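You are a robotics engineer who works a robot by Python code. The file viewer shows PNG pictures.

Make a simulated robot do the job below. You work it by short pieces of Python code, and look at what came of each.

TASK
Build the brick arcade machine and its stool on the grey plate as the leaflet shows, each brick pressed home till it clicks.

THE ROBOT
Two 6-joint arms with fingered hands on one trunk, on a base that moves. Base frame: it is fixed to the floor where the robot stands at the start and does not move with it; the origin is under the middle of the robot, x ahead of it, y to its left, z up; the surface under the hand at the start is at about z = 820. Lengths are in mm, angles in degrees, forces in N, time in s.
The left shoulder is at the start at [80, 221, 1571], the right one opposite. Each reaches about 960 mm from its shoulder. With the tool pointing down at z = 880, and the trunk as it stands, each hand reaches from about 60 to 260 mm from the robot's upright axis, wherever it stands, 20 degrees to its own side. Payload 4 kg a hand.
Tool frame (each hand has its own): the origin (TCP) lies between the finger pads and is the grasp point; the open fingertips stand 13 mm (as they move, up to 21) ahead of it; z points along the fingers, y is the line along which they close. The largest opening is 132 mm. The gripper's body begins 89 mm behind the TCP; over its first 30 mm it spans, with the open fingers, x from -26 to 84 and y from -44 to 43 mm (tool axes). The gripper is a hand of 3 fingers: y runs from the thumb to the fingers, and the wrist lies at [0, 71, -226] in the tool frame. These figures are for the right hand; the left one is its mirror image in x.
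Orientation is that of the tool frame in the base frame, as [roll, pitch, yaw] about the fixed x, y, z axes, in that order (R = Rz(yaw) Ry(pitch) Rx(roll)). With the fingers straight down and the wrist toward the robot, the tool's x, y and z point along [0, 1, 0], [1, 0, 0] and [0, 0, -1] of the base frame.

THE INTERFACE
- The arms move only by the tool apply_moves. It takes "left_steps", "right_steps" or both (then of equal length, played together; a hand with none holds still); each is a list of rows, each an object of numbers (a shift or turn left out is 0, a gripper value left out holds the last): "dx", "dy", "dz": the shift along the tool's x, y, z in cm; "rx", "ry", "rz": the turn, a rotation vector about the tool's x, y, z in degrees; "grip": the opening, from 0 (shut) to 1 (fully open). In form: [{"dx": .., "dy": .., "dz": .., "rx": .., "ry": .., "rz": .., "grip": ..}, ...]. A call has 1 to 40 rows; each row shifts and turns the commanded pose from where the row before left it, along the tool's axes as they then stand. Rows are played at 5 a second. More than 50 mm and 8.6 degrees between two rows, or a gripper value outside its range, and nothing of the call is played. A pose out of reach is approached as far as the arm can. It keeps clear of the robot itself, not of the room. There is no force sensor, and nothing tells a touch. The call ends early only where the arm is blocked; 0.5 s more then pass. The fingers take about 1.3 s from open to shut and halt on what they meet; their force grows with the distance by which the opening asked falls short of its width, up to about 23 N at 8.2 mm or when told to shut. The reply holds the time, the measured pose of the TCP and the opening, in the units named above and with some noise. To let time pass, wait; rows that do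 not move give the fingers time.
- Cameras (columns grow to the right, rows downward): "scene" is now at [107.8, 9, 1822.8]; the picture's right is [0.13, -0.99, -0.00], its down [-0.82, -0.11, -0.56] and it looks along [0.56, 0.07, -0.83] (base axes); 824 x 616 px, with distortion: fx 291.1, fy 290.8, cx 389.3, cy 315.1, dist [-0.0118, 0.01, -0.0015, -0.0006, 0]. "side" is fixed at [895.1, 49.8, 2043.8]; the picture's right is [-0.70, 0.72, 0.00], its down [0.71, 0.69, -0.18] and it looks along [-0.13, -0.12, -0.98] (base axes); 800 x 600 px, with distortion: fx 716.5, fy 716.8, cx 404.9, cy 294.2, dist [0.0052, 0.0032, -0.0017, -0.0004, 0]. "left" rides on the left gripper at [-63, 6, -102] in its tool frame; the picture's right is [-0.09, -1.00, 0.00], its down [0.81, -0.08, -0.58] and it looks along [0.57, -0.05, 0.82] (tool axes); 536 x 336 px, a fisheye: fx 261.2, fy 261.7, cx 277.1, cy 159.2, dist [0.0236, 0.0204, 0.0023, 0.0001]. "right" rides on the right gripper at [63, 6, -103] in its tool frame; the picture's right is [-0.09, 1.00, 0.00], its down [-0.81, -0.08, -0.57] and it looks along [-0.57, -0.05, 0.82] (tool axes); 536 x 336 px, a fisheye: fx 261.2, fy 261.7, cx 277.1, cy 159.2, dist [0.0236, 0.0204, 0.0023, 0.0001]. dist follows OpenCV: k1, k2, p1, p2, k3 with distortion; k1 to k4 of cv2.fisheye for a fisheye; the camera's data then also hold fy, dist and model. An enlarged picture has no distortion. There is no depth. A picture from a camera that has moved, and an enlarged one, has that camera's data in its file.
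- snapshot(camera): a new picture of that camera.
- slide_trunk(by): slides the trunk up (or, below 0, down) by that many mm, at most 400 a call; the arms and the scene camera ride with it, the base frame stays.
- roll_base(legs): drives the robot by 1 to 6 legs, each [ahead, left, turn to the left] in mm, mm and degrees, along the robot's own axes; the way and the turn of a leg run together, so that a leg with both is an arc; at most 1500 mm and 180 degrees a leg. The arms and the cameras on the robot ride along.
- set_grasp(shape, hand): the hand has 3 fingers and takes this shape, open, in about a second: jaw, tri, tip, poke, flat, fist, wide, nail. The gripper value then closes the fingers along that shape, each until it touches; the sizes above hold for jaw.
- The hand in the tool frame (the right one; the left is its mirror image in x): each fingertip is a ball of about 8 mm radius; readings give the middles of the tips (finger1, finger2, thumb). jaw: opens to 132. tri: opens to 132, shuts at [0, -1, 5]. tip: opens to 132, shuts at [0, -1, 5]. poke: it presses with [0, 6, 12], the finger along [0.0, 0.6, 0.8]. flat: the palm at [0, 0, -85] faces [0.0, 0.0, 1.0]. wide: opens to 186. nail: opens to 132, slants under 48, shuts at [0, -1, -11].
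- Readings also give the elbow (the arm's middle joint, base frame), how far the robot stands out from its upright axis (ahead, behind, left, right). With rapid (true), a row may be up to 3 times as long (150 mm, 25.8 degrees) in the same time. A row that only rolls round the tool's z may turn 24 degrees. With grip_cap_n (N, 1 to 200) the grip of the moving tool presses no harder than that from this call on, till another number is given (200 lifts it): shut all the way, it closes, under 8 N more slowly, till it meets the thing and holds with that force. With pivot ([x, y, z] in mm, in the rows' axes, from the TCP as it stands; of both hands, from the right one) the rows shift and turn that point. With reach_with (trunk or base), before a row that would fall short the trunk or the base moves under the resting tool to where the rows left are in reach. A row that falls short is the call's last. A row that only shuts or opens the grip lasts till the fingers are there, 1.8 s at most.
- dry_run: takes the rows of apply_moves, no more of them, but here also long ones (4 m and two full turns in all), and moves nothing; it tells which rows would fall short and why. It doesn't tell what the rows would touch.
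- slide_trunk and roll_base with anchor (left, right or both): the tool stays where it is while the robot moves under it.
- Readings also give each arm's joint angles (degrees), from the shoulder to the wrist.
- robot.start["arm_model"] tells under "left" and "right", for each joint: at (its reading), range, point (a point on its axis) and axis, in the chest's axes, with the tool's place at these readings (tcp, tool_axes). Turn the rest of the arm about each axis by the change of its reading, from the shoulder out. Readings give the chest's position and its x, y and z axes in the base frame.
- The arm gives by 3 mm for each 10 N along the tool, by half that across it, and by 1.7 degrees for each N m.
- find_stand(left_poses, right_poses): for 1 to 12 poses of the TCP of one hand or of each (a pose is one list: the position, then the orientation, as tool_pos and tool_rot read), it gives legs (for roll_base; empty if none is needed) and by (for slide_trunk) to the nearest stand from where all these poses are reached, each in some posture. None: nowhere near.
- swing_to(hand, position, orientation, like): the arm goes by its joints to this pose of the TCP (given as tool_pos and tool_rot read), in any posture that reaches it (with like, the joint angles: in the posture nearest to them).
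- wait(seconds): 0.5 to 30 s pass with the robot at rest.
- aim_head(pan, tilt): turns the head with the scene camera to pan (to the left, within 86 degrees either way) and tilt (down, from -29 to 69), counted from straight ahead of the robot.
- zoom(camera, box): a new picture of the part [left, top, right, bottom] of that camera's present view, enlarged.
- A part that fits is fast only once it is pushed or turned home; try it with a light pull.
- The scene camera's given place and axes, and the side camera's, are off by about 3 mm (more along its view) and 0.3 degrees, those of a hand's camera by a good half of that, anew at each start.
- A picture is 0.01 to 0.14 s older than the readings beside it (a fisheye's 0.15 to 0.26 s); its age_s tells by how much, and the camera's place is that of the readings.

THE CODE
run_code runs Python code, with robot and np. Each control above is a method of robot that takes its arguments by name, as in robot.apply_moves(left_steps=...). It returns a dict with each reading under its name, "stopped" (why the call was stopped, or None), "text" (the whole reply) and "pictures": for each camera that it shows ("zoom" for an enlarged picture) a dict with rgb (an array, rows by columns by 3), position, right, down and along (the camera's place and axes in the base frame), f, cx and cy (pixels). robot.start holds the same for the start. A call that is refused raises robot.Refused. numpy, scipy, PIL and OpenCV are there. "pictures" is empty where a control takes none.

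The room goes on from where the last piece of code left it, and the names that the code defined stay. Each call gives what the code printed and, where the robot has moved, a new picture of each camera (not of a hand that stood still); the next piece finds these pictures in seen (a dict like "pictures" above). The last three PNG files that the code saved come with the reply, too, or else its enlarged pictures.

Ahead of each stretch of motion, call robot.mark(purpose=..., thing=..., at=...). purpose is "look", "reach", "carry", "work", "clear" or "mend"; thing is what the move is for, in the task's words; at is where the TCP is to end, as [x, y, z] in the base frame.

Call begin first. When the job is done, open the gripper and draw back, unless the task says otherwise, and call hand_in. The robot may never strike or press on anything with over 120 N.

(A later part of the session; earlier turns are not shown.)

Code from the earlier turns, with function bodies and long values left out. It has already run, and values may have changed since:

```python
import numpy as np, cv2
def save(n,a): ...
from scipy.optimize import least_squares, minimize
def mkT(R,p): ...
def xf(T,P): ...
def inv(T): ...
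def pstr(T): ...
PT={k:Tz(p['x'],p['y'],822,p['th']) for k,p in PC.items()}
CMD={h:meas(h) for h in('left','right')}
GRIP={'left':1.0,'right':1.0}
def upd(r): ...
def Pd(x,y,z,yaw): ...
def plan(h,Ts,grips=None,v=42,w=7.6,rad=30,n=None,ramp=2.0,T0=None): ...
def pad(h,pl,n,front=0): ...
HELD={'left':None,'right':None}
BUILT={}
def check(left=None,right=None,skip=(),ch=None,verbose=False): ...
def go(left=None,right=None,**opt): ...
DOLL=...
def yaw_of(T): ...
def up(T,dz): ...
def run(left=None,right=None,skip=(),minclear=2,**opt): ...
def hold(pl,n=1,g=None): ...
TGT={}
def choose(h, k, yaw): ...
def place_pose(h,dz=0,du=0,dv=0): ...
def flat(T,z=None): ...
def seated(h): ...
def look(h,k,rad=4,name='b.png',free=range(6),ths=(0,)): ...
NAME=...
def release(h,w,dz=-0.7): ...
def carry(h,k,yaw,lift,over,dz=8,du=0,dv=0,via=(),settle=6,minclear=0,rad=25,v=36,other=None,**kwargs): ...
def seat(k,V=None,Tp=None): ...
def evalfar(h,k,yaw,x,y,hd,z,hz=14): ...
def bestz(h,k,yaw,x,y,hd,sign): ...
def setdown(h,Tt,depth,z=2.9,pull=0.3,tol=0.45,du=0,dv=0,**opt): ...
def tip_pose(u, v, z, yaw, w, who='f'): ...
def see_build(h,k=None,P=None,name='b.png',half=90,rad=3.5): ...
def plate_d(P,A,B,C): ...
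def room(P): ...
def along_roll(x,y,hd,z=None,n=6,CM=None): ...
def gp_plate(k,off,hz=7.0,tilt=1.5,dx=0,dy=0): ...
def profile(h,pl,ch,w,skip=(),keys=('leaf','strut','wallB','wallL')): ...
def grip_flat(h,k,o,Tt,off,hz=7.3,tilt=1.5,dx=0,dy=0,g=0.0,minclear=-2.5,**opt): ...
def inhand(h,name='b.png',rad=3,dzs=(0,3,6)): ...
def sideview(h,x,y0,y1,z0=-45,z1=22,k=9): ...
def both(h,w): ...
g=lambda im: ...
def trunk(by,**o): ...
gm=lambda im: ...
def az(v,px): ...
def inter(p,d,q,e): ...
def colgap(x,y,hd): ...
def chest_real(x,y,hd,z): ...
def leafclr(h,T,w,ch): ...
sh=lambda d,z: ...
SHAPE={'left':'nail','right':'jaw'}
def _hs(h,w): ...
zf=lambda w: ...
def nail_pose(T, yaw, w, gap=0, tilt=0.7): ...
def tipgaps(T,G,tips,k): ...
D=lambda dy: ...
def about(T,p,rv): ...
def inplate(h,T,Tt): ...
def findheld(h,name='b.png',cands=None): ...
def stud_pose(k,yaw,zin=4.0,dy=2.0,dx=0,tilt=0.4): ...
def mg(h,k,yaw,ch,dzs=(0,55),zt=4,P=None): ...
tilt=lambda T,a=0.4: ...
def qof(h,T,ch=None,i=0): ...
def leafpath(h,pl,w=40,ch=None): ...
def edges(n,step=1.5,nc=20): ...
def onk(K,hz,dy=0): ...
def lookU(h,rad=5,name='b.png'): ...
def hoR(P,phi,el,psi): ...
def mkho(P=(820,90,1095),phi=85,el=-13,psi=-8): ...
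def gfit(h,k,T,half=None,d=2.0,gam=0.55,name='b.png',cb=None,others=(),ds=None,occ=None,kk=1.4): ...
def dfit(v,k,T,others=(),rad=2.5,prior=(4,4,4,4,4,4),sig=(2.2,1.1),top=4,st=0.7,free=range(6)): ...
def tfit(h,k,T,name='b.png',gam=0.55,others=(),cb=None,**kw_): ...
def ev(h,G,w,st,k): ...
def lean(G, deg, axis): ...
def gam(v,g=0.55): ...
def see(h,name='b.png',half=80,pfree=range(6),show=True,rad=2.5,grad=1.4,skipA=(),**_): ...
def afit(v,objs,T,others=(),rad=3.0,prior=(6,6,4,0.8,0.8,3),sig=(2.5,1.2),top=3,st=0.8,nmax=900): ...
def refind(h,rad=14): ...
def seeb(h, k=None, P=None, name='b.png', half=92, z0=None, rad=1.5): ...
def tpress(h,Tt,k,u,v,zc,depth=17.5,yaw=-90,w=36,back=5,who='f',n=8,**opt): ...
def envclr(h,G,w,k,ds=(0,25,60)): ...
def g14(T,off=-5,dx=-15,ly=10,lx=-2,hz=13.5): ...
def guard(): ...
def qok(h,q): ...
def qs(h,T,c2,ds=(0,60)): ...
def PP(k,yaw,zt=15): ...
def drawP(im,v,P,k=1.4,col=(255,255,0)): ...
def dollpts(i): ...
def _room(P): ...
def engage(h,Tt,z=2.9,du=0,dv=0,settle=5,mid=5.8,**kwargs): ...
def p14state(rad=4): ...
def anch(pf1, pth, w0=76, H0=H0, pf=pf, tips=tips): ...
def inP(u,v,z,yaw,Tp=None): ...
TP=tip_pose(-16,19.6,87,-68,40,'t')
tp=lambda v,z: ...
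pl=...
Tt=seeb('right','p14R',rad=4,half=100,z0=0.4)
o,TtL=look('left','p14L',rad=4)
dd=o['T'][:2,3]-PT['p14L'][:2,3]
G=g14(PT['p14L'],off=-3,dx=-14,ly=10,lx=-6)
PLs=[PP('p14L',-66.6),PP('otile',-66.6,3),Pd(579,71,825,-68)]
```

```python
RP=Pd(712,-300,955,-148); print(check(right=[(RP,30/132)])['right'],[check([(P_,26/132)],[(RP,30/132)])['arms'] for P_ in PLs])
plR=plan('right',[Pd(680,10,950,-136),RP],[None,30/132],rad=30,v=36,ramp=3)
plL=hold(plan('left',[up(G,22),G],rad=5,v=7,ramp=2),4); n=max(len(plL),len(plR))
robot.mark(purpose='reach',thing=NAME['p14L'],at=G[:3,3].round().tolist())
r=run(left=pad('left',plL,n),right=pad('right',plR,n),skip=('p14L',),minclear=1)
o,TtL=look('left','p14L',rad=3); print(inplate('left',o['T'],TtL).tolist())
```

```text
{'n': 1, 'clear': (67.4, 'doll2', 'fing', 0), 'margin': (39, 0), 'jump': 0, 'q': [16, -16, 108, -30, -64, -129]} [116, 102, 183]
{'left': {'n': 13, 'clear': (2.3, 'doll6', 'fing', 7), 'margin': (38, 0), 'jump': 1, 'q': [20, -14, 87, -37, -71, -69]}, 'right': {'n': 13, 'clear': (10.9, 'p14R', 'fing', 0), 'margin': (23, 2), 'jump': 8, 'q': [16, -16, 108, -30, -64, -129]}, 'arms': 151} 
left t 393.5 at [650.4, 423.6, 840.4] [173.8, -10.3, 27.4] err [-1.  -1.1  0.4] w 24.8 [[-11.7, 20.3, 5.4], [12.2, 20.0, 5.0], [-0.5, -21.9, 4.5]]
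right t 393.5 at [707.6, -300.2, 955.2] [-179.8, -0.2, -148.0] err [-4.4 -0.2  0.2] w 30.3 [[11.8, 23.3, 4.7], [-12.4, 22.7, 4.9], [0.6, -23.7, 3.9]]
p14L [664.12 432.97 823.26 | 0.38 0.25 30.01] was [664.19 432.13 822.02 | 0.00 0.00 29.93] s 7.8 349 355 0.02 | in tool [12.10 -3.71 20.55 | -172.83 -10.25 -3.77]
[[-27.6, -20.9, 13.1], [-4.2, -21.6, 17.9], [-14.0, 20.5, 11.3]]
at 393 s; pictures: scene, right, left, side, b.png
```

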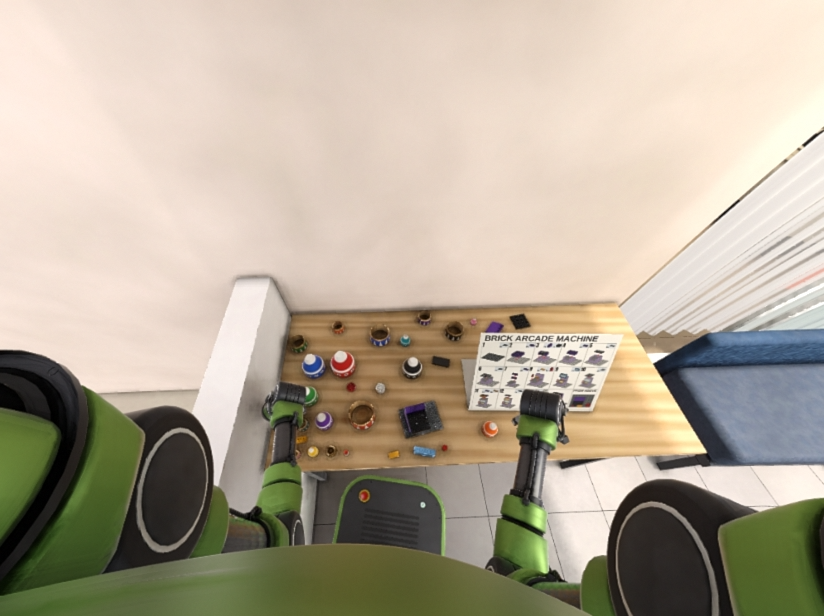

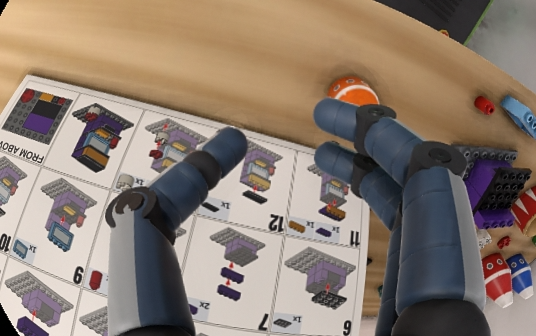

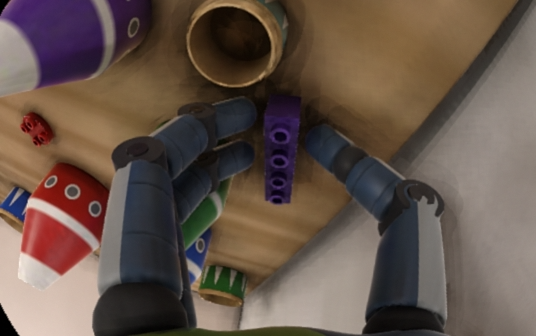

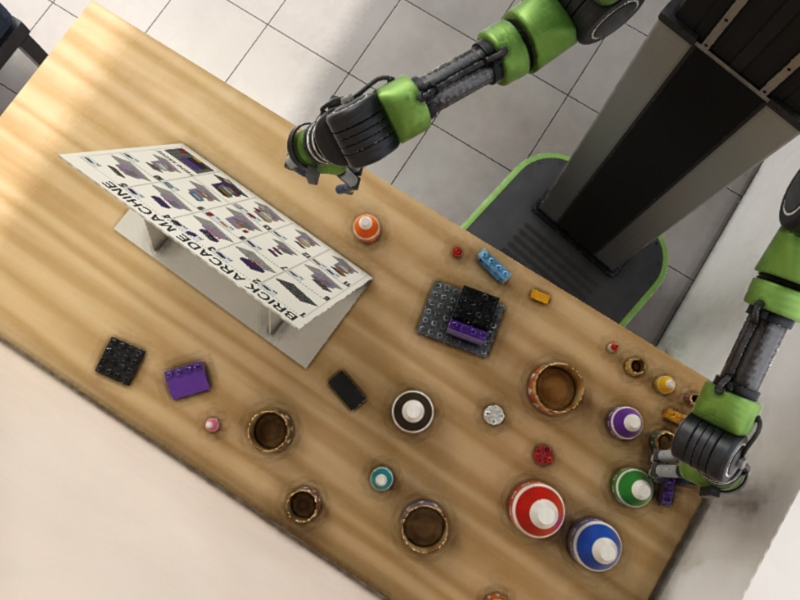

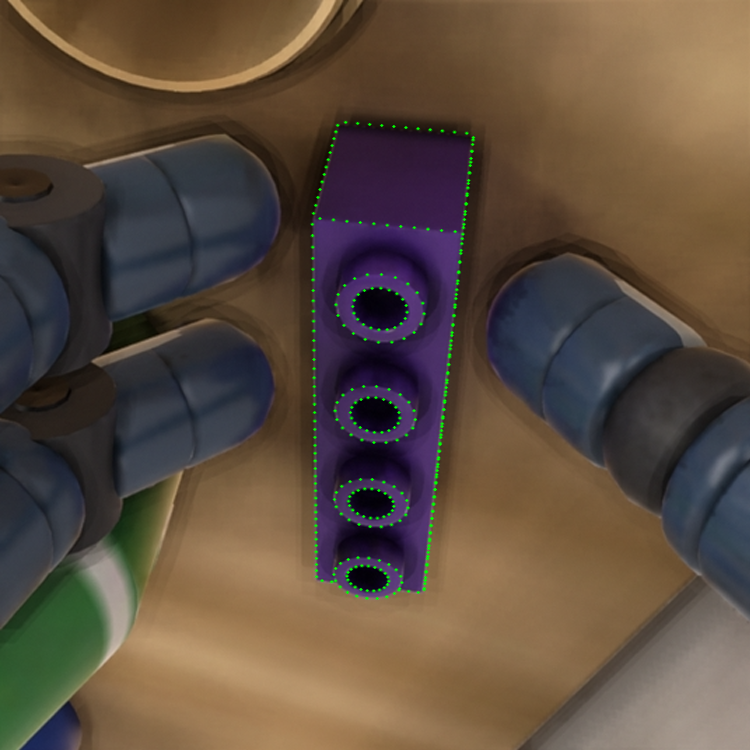

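```python
PT['p14L']=flat(o['T'],o['T'][2,3]); CMD['left']=TtL; Ga=g14(PT['p14L'],off=-2,dx=-14,ly=10,lx=-4,hz=12.8); G=g14(PT['p14L'],off=-1.5,dx=-13.5,ly=9,lx=-1.5,hz=12)
print(check(left=[(Ga,19/132),(G,15/132)],skip=('p14L',)))
r=go(left=[(Ga,19/132),(G,None),(G,None),(G,0.0),(G,None)],grip_cap_n=14)
o,TtL=look('left','p14L',rad=3); print(inplate('left',o['T'],TtL).tolist())
```

```text
{'left': {'n': 2, 'clear': (2.5, 'doll6', 'fing', 1), 'margin': (39, 1), 'jump': 3, 'q': [16, -12, 84, -41, -76, -64]}, 'arms': 265}
left t 396.0 at [651.8, 423.4, 838.5] [178.3, -9.0, 28.8] err [-0.2 -2.1 -1.3] w 11.8 [[-12.0, 13.8, 4.8], [12.6, 13.1, 4.6], [0.1, -14.5, 3.3]]
p14L [663.96 433.69 822.19 | 1.07 0.87 30.95] was [664.12 432.97 823.26 | 0.00 0.00 30.01] s 6.8 284 289 0.04 | in tool [12.32 -1.72 17.80 | -176.94 -9.90 -2.46]
[[-26.8, -14.0, 9.3], [-2.6, -14.1, 13.7], [-14.0, 13.9, 11.6]]
at 396 s; pictures: scene, left, side, b.png
```

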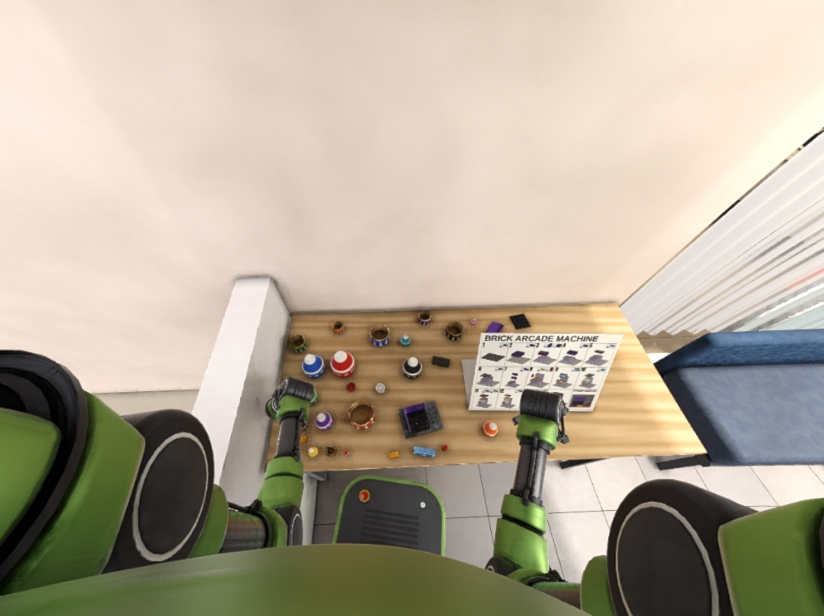

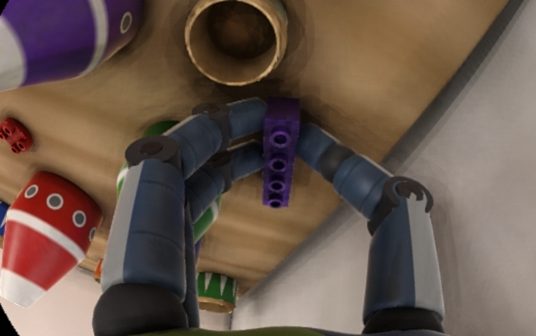

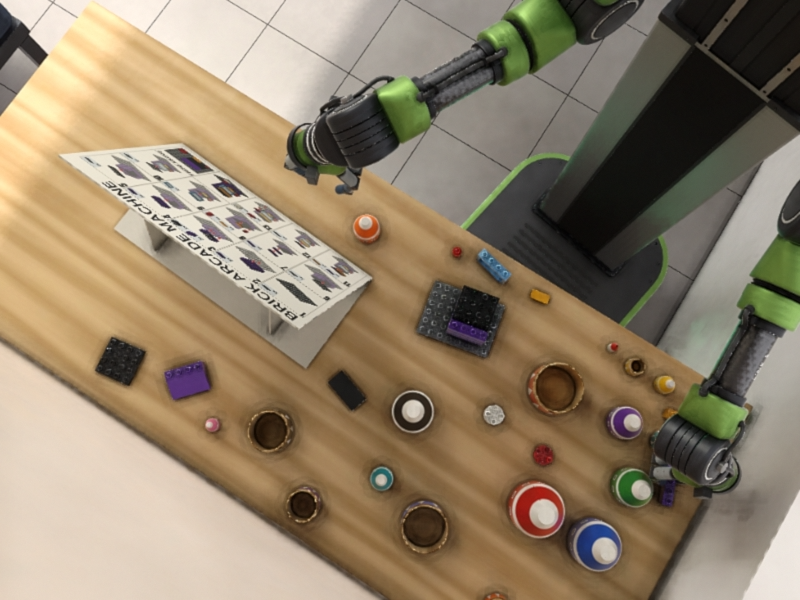

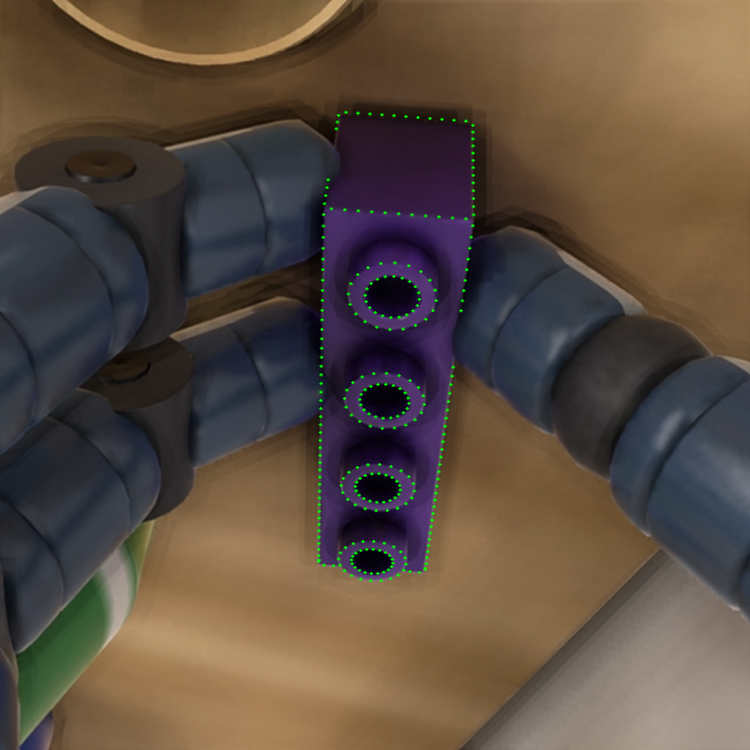

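```python
HELD['left']=('p14L',inv(TtL)@o['T']); PT.pop('p14L'); CMD['left']=TtL; choose('left','p14L',-67); P=place_pose('left',8)
U1=up(TtL,112); U1[:3,3]+=[0,-6,0]
pl=hold(plan('left',[U1,up(P,42),P],rad=[30,25],v=30,w=7,ramp=3),6); print(check(left=pl),[T[:3,3].round().tolist() for T,_ in pl[:24:2]])
robot.mark(purpose='carry',thing=NAME['p14L'],at=place_pose('left')[:3,3].round().tolist())
r=run(left=pl,minclear=1.5); Tt=see('left',rad=4,half=85)
```

```text
{'left': {'n': 29, 'clear': (4.2, 'p14R', 'held', 22), 'margin': (24, 5), 'jump': 6, 'q': [-43, -7, 93, -32, -63, -105]}, 'arms': 165} [[651.0, 425.0, 843.0], [651.0, 423.0, 881.0], [652.0, 416.0, 938.0], [658.0, 378.0, 951.0], [666.0, 325.0, 952.0], [675.0, 272.0, 953.0], [683.0, 219.0, 954.0], [692.0, 167.0, 955.0], [700.0, 114.0, 956.0], [708.0, 61.0, 957.0], [712.0, 37.0, 935.0], [712.0, 37.0, 916.0]]
{'left': {'n': 29, 'clear': (4.2, 'p14R', 'held', 22), 'margin': (24, 5), 'jump': 6, 'q': [-43, -7, 93, -32, -63, -105]}, 'arms': 165} 
left t 402.6 at [711.1, 34.2, 915.8] [176.9, -10.0, -68.5] err [-1.2 -2.8  0.1] w 10.9 [[-12.0, 13.8, 4.8], [12.6, 13.1, 4.6], [0.5, -15.3, 4.4]]
off target [3.68 -0.84 7.85 | -0.81 -0.76 -0.61] | in hand [13.17 -1.69 18.31 | -177.41 -8.97 -1.89] | plate [701.77 0.51 821.52 | 0.10 -0.03 -66.43]
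   tool [711.32 35.78 915.65 | 176.98 -9.85 -68.42] cmd [712.31 37.01 915.71 | 177.32 -10.01 -68.58] score 5.27 n 1759 1807 0.17 tips [[-27.5, -14.2, 10.0], [-3.2, -14.1, 14.0], [-14.2, 14.5, 11.2]]
at 403 s; pictures: scene, left, side, b.png
```

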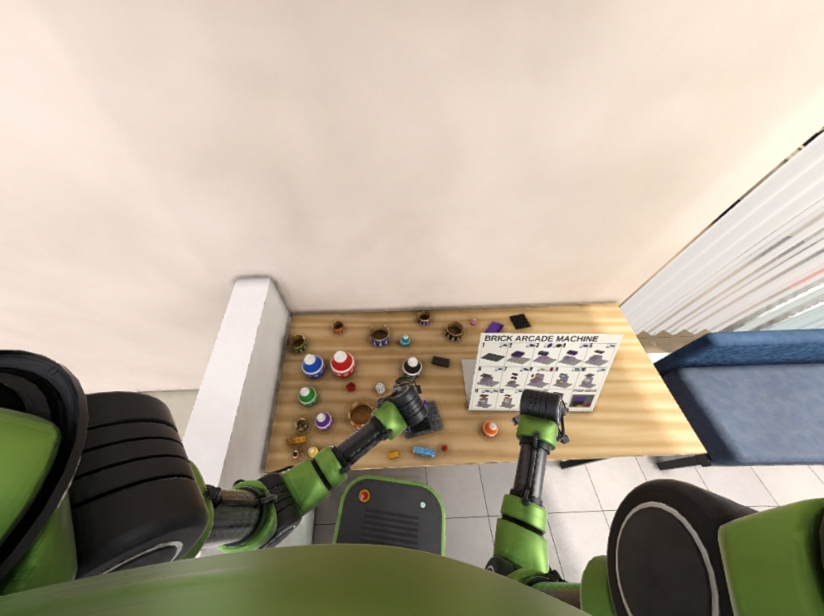

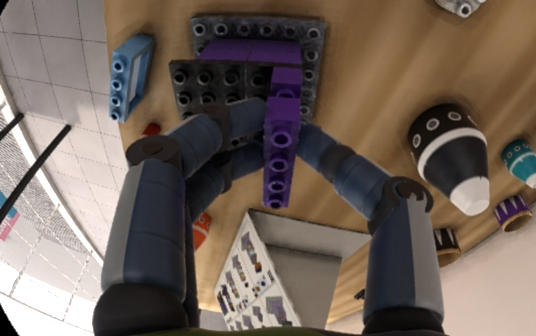

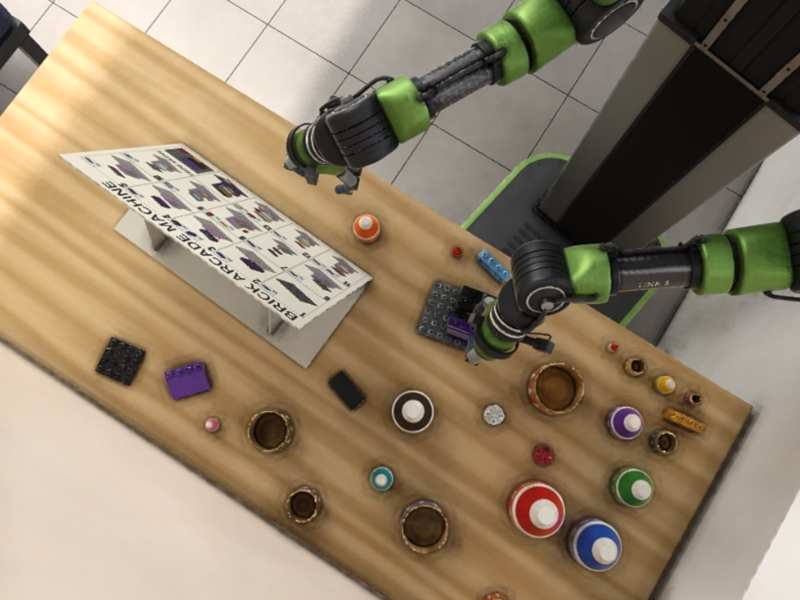

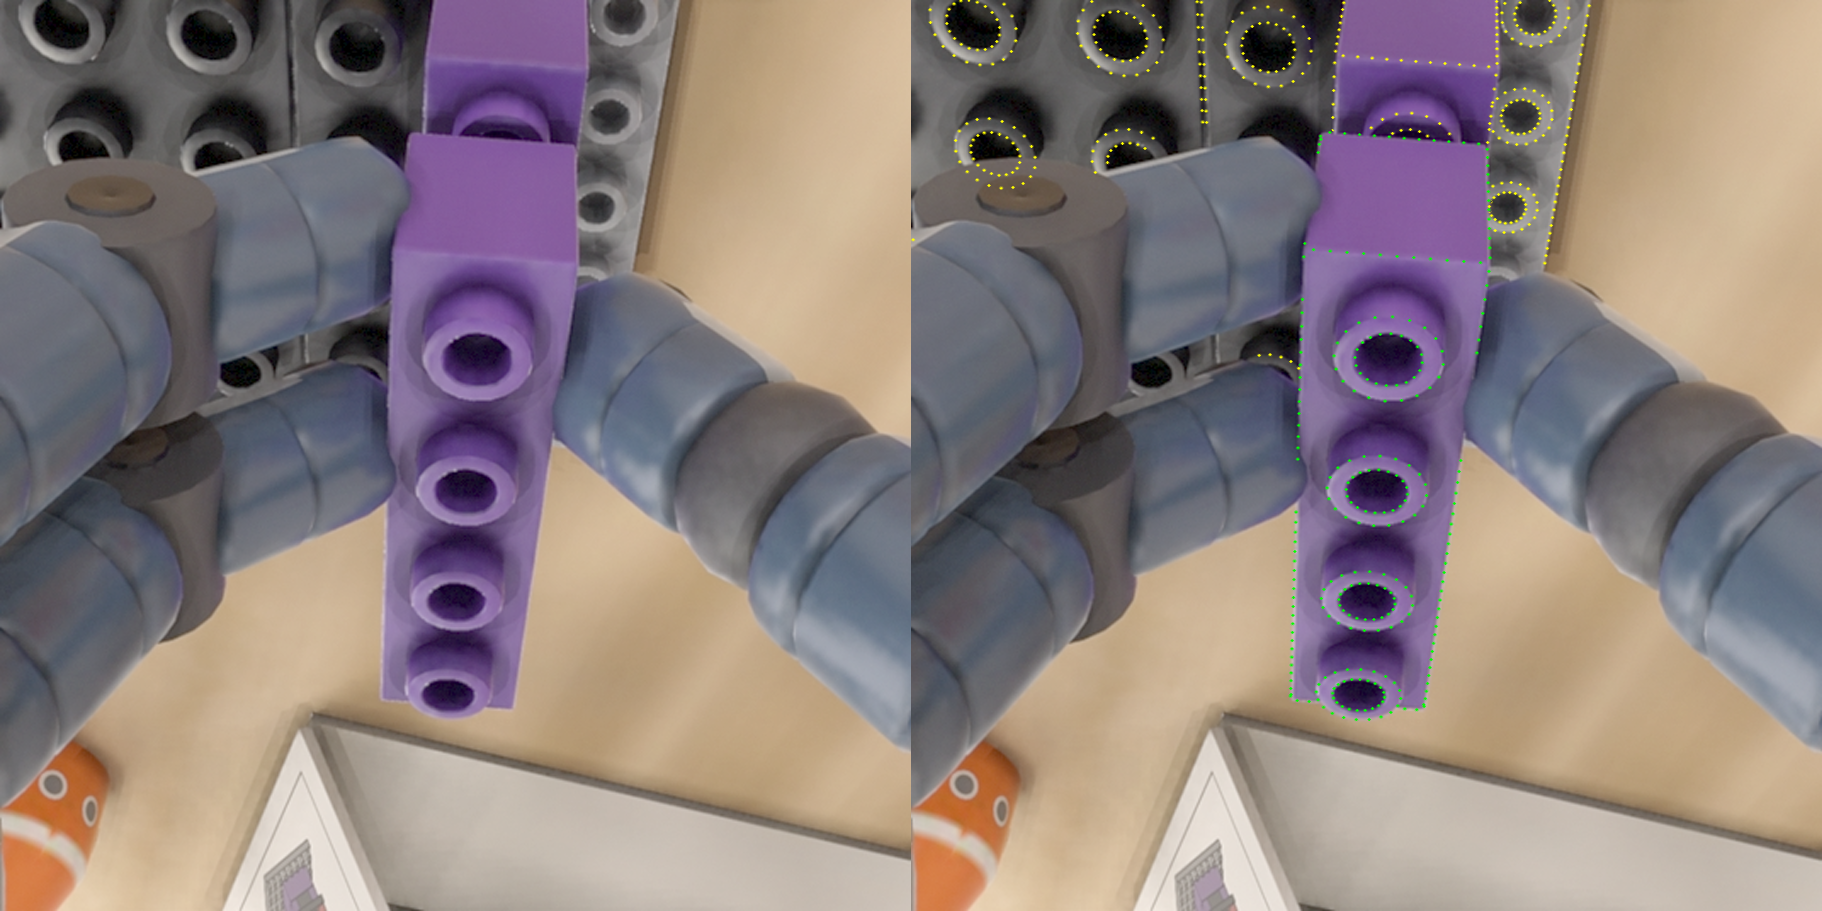

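```python
Tt=engage('left',Tt,rad=1.5,half=85,mid=6.3)
```

```text
left t 404.9 at [711.0, 38.8, 911.5] [178.0, -9.1, -68.1] err [ 0.7 -0.3  0.6] w 10.9 [[-12.0, 13.8, 4.8], [12.6, 13.1, 4.6], [0.5, -15.3, 4.4]]
off target [-0.18 0.19 3.89 | 0.13 -0.41 -0.01] | in hand [13.28 -1.66 18.15 | -177.50 -8.65 -1.79] | plate [703.99 0.87 821.22 | 0.03 -0.06 -66.61]
   tool [712.81 39.87 911.35 | 177.92 -9.18 -68.08] cmd [710.35 39.13 910.91 | 177.78 -9.07 -67.94] score 5.31 n 1661 1710 0.18 tips [[-27.5, -14.2, 10.0], [-3.2, -14.1, 13.9], [-14.3, 14.5, 11.1]]
at 405 s; pictures: scene, left, side, b.png
```

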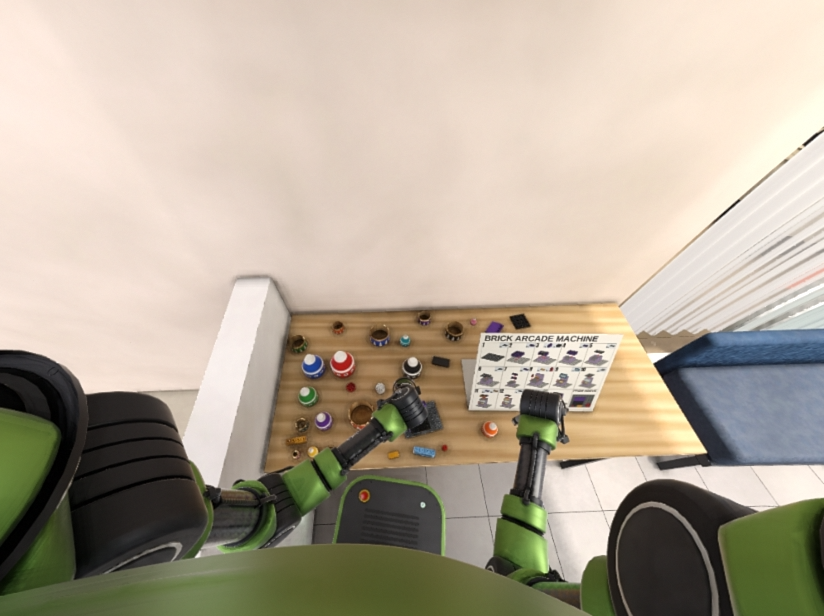

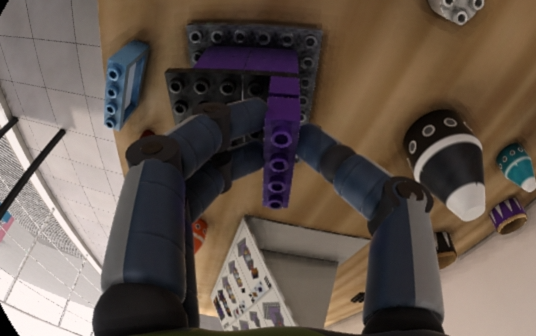

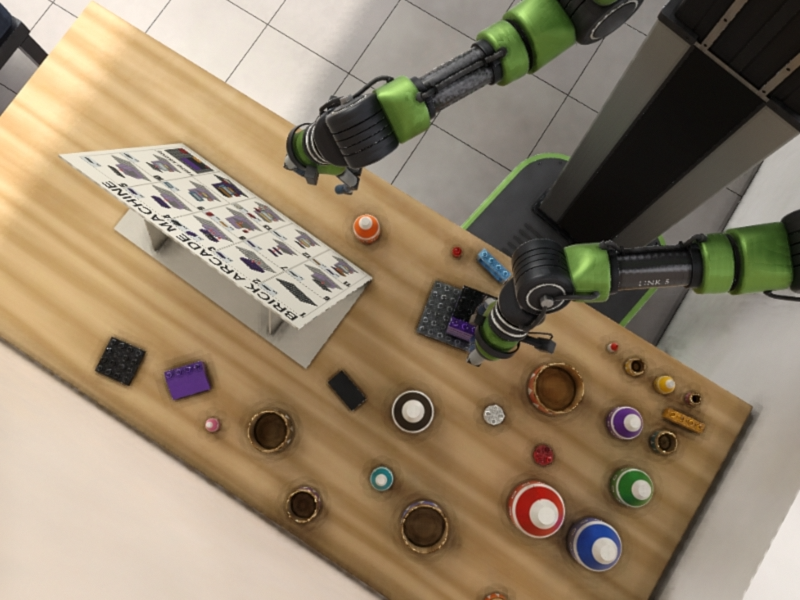

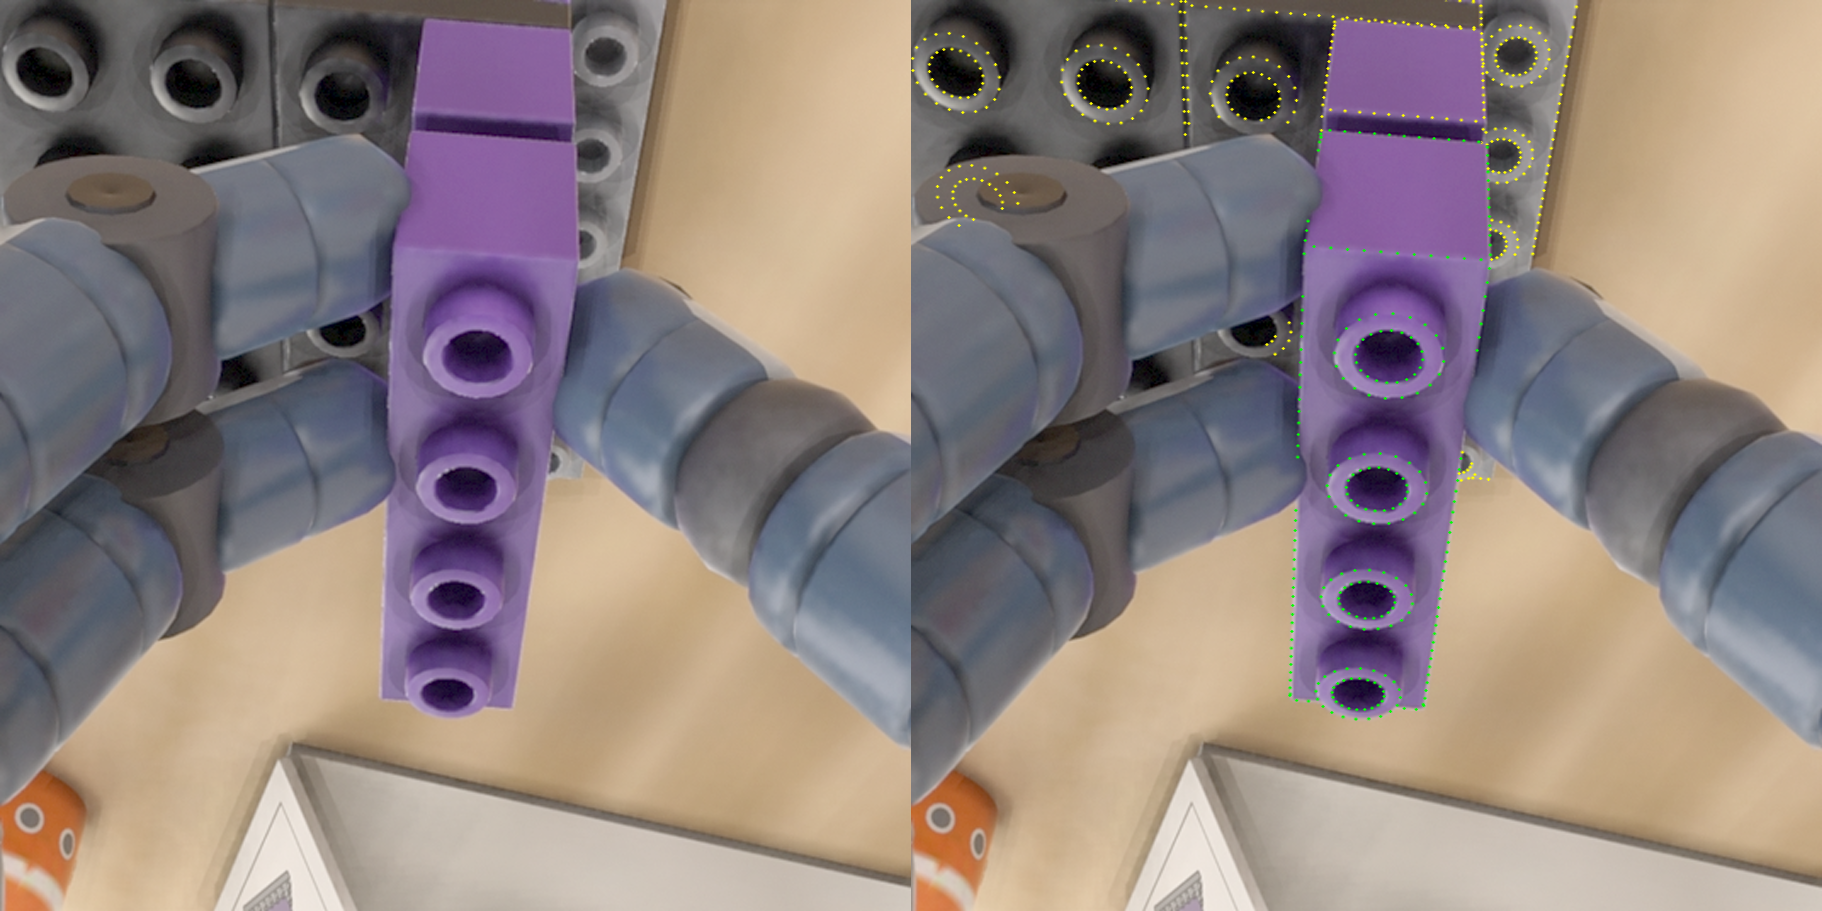

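```python
C=CMD['left'].copy(); z0=2.9; vax=PT['plate'][:3,1]
lo=lean(up(C,-z0-9.5),1.5,vax); hi=up(C,-z0+0.3); print(inplate('left',PT['plate'],lo),(inv(PT['plate'])@lo@HELD['left'][1])[2,:3])
pl=[(C,0.0)]+hold(plan('left',[lo],n=6,ramp=1.5),2)+hold(plan('left',[hi],n=3,ramp=1,T0=lo),4)
robot.mark(purpose='work',thing=NAME['p14L'],at=up(C,-z0)[:3,3].round().tolist())
r=go(left=pl,grip_cap_n=21); Tt=see('left',rad=3.5,half=85,grad=2.1); seat('p14L')
```

```text
[[-44.1   7.3  71.6]
 [-19.7   7.5  74.9]
 [-30.9  36.1  72.4]] [-2.09682144e-02  5.43565195e-05  9.99780141e-01]
left t 408.2 at [711.2, 40.2, 909.2] [177.7, -9.0, -68.1] err [0.9 1.1 0.9] w 10.8 [[-11.9, 12.6, 4.1], [12.6, 13.1, 4.6], [0.1, -13.6, 3.1]]
off target [0.17 0.15 -0.14 | -0.34 0.11 -0.15] | in hand [13.39 -1.67 18.17 | -177.46 -8.97 -1.33] | plate [703.39 1.18 822.72 | 0.43 -0.12 -66.99]
   tool [711.99 39.68 909.02 | 177.74 -9.02 -68.10] cmd [710.35 39.13 908.31 | 177.78 -9.07 -67.94] score 5.12 n 1656 1714 0.17 tips [[-27.5, -13.2, 10.5], [-3.2, -14.1, 13.9], [-15.2, 12.8, 12.3]]
seat p14L ['z -0.01 tilt [-0.79  0.18] n 278', 'z -0.01 tilt [-0.79  0.18] n 279']
at 408 s; pictures: scene, side, b.png
```

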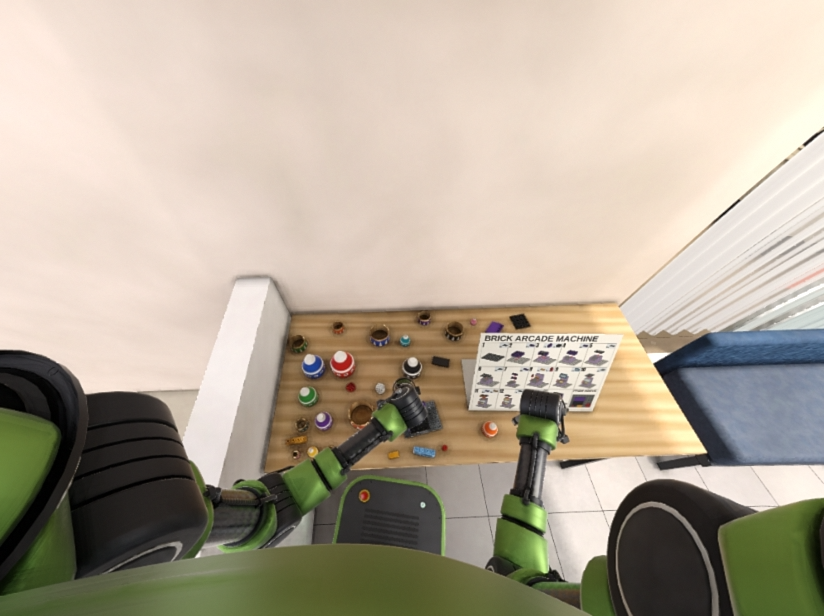

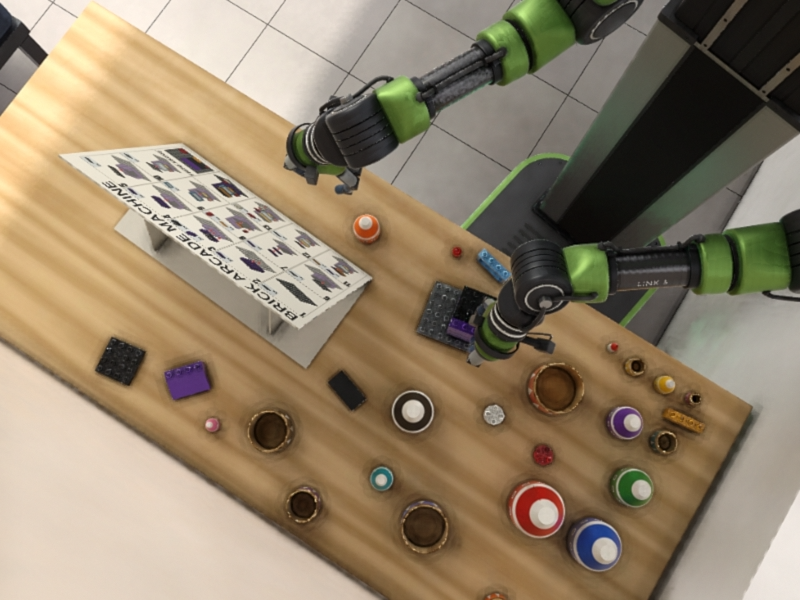

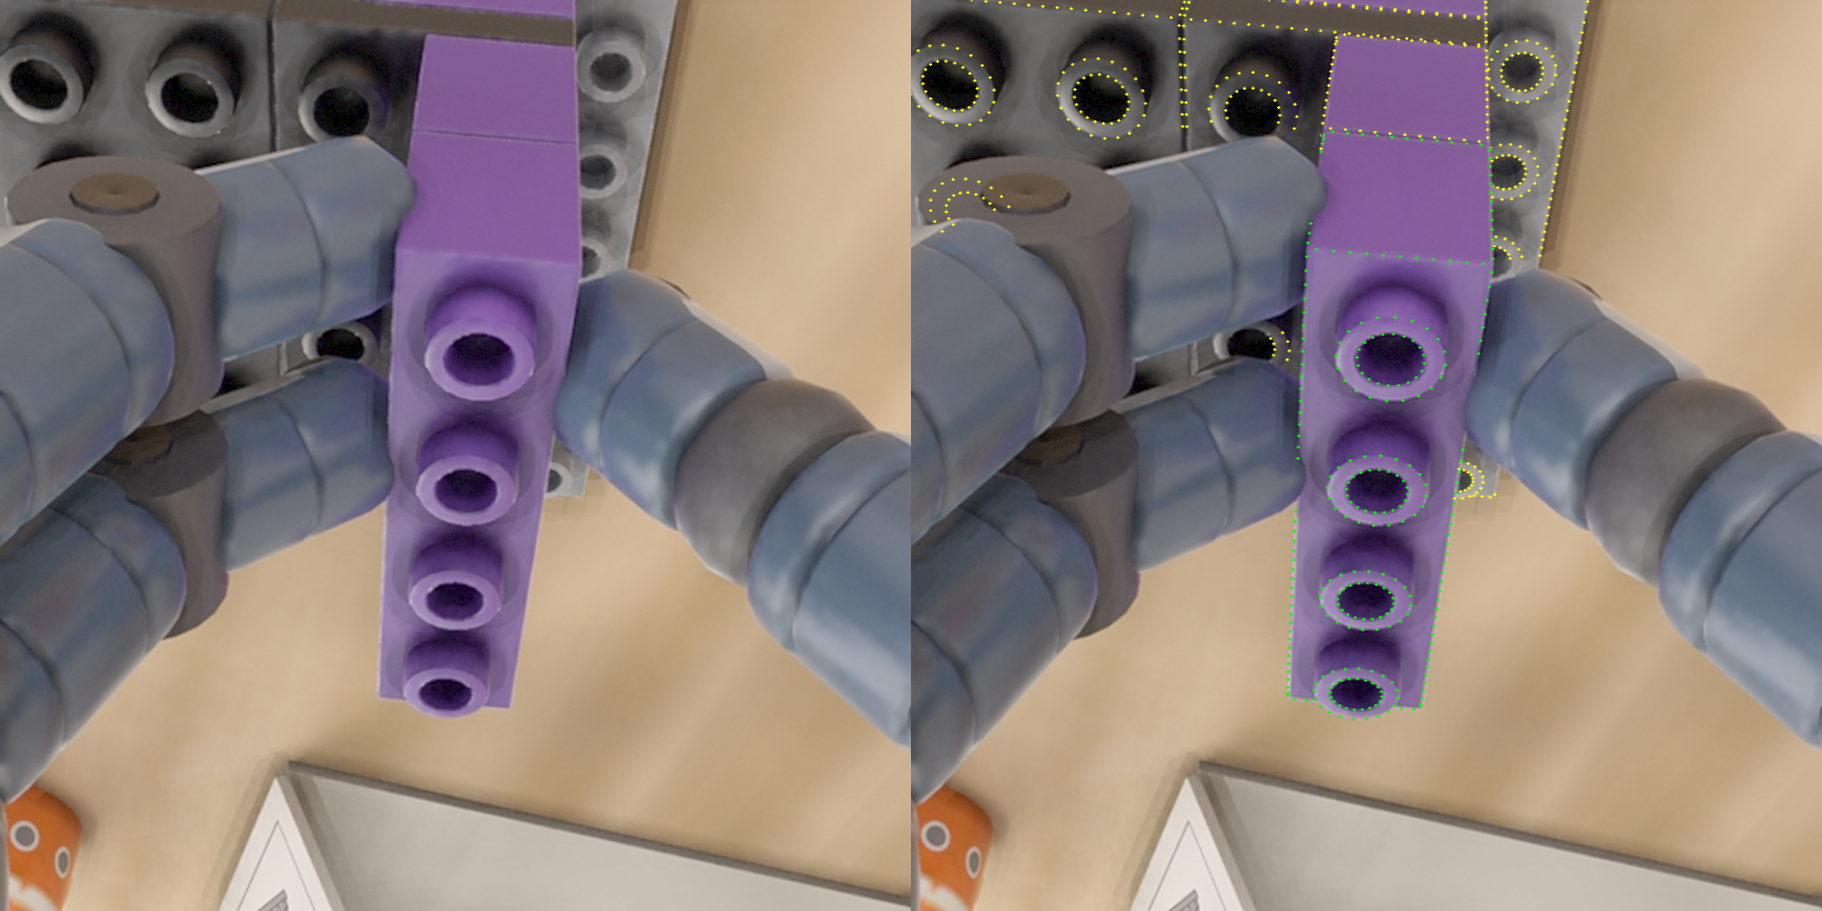

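```python
release('left',26,dz=-0.9); PT['plate']=flat(PT['plate'],822)
M_=Pd(640,58,945,-68)
r=run(left=plan('left',[up(CMD['left'],32),M_],[None,90/132],rad=18,v=28,ramp=2),minclear=-1)
Gn=Pd(*PT['otile'][:2,3],822+0.3,yaw_of(PT['otile']))
robot.mark(purpose='reach',thing=NAME['otile'],at=Gn[:3,3].round().tolist())
upd(robot.set_grasp(shape='nail',hand='left')); GRIP['left']=1.0; SHAPE['left']='nail'
pl=hold(plan('left',[Pd(585,70,905,-68),up(Gn,26)],[40/132,24/132],rad=20,v=16,ramp=2),5)
r=run(left=pl); o,Tt=tfit('left','otile',PT['otile'],rad=5,gam=1.0)
save('a.png',np.vstack([sideview('left',0,-75,5,z0=-60,z1=5,k=9),sideview('left',-12,-5,75,z0=-60,z1=5,k=9)]))
```

```text
left t 409.5 at [711.0, 40.1, 908.1] [177.7, -9.1, -68.1] err [0.7 1.  0.7] w 24.3 [[-12.1, 21.2, 4.3], [12.0, 21.5, 4.5], [0.3, -22.0, 3.9]]
{'left': {'n': 6, 'clear': (1.5, 'p14L', 'fing', 0), 'margin': (34, 5), 'jump': 5, 'q': [-54, -13, 104, -39, -81, -102]}, 'arms': 142} 
left t 411.3 at [642.1, 57.4, 946.3] [180.0, -0.1, -68.3] err [ 2.1 -0.6  1.3] w 90.2 [[-11.6, 51.7, 5.2], [12.5, 52.6, 5.4], [0.1, -52.2, 4.1]]
{'left': {'n': 15, 'clear': (25.2, 'otile', 'fing', 9), 'margin': (34, 0), 'jump': 3, 'q': [-63, -16, 90, -42, -74, -84]}, 'arms': 142} 
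left t 415.2 at [580.7, 71.2, 851.0] [179.9, -0.1, -68.3] err [ 1.6 -0.   2.7] w 23.6 [[-11.6, 19.5, -10.1], [12.3, 20.4, -10.0], [-0.2, -21.8, -12.4]]
otile [np.float64(5.73), np.float64(5.73), np.float64(5.73), np.float64(5.72)] in tool [-0.60 1.72 27.74 | 179.66 -1.67 -0.42] world [578.35 70.96 822.35 | -0.42 1.58 -67.87]
[[-12.2, -17.9, 37.4], [11.7, -19.0, 38.0], [-0.6, 23.3, 40.3]]
at 415 s; pictures: scene, left, side, b.png, a.png
```

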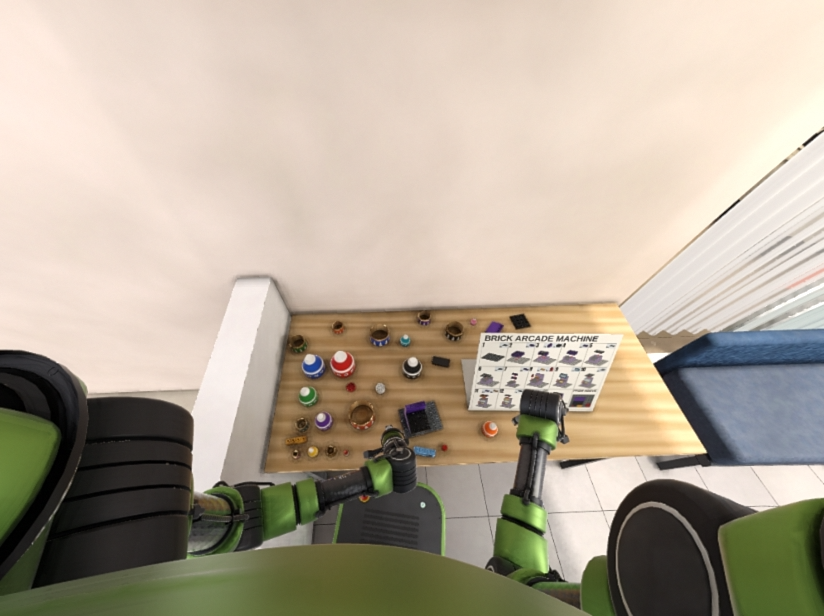

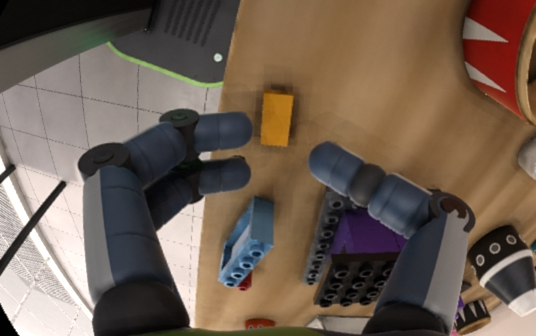

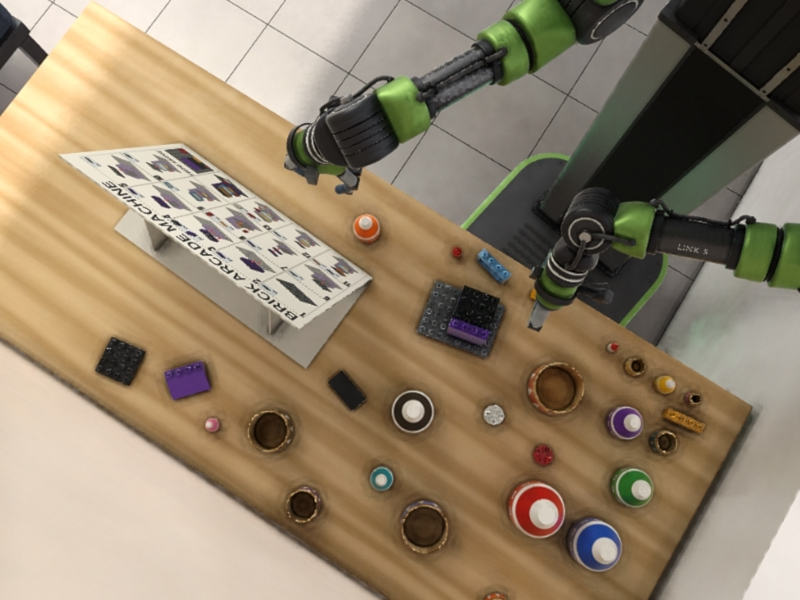

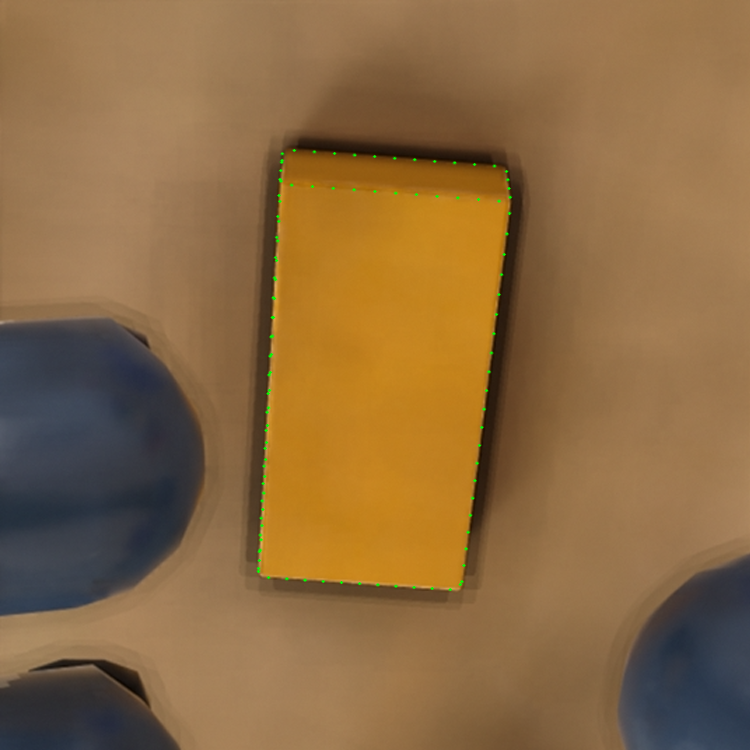

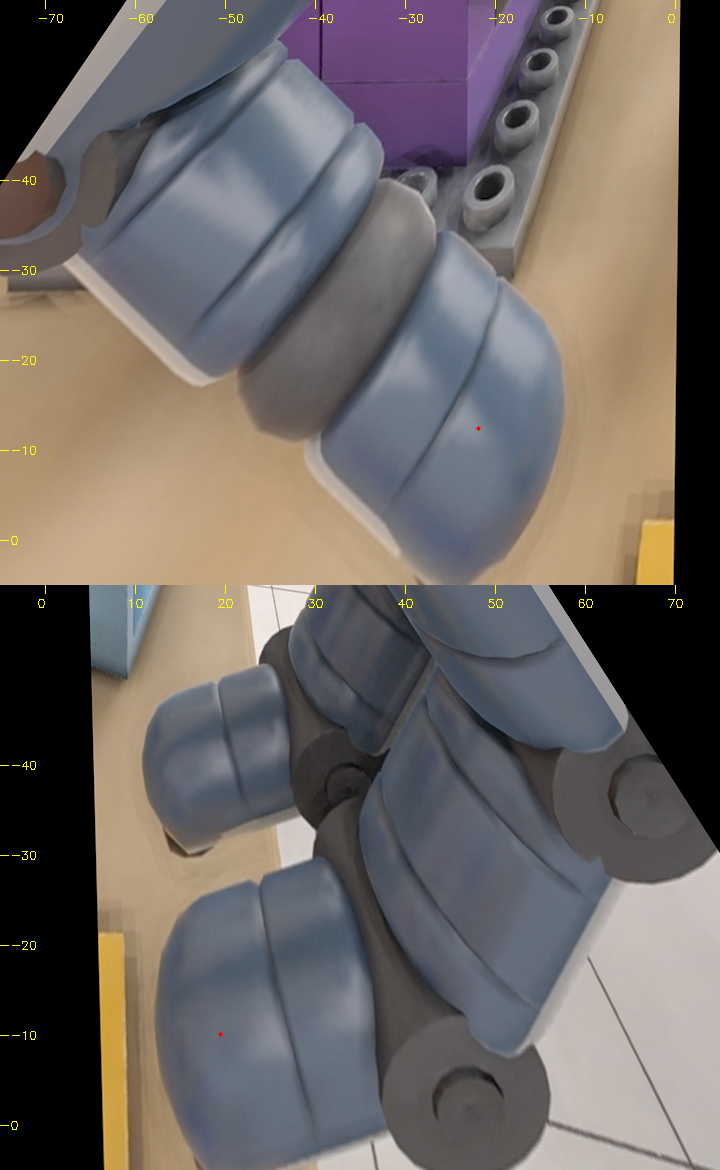

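```python
PT['otile']=flat(o['T'],o['T'][2,3]); CMD['left']=Tt; NT=np.array([[-12,10,-10.6],[12,10,-10.6],[0,-11.6,-12.4]])
def nailpose(K,yaw,Hf,Ht,yc,NT=NT,dx=0):
    def mk(x): return about(Pd(K[0,3],K[1,3],K[2,3]+x[0],yaw)@mkT(np.eye(3),[dx,-yc,0]),[0,yc,0],[x[1],0,0])
    s=least_squares(lambda x:xf(mk(x),NT)[1:,2]-K[2,3]-[Hf,Ht],[0,0]); return mk(s.x)
Gn=nailpose(PT['otile'],yaw_of(PT['otile']),11.8,13.6,-2.5); print(pstr(Gn))
r=run(left=hold(plan('left',[Gn],grips=[20/132],v=9,ramp=1.5),5),skip=('otile',)); o,Tt=tfit('left','otile',PT['otile'],rad=2.8,gam=1.0,prior=(4,4,3,0.5,0.5,4))
```

```text
[576.03 70.02 823.55 | -180.00 0.00 -67.87]
{'left': {'n': 10, 'clear': (41.1, 'plate', 'fing', 4), 'margin': (42, 0), 'jump': 2, 'q': [-64, -14, 84, -43, -71, -80]}, 'arms': 172} 
left t 417.3 at [573.9, 71.3, 824.9] [179.9, -0.1, -67.8] err [-2.1  1.3  1.4] w 19.7 [[-11.3, 17.6, -10.4], [11.2, 17.5, -9.9], [-0.1, -18.5, -11.7]]
otile [np.float64(5.48), np.float64(5.48), np.float64(5.48), np.float64(5.47)] in tool [0.41 -3.85 1.65 | -179.10 -0.56 -0.08] world [579.25 72.31 822.69 | 0.77 0.42 -67.71]
[[-11.9, -21.2, 12.3], [10.6, -21.2, 12.0], [-0.6, 14.9, 13.1]]
at 417 s; pictures: scene, left, side, b.png
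```

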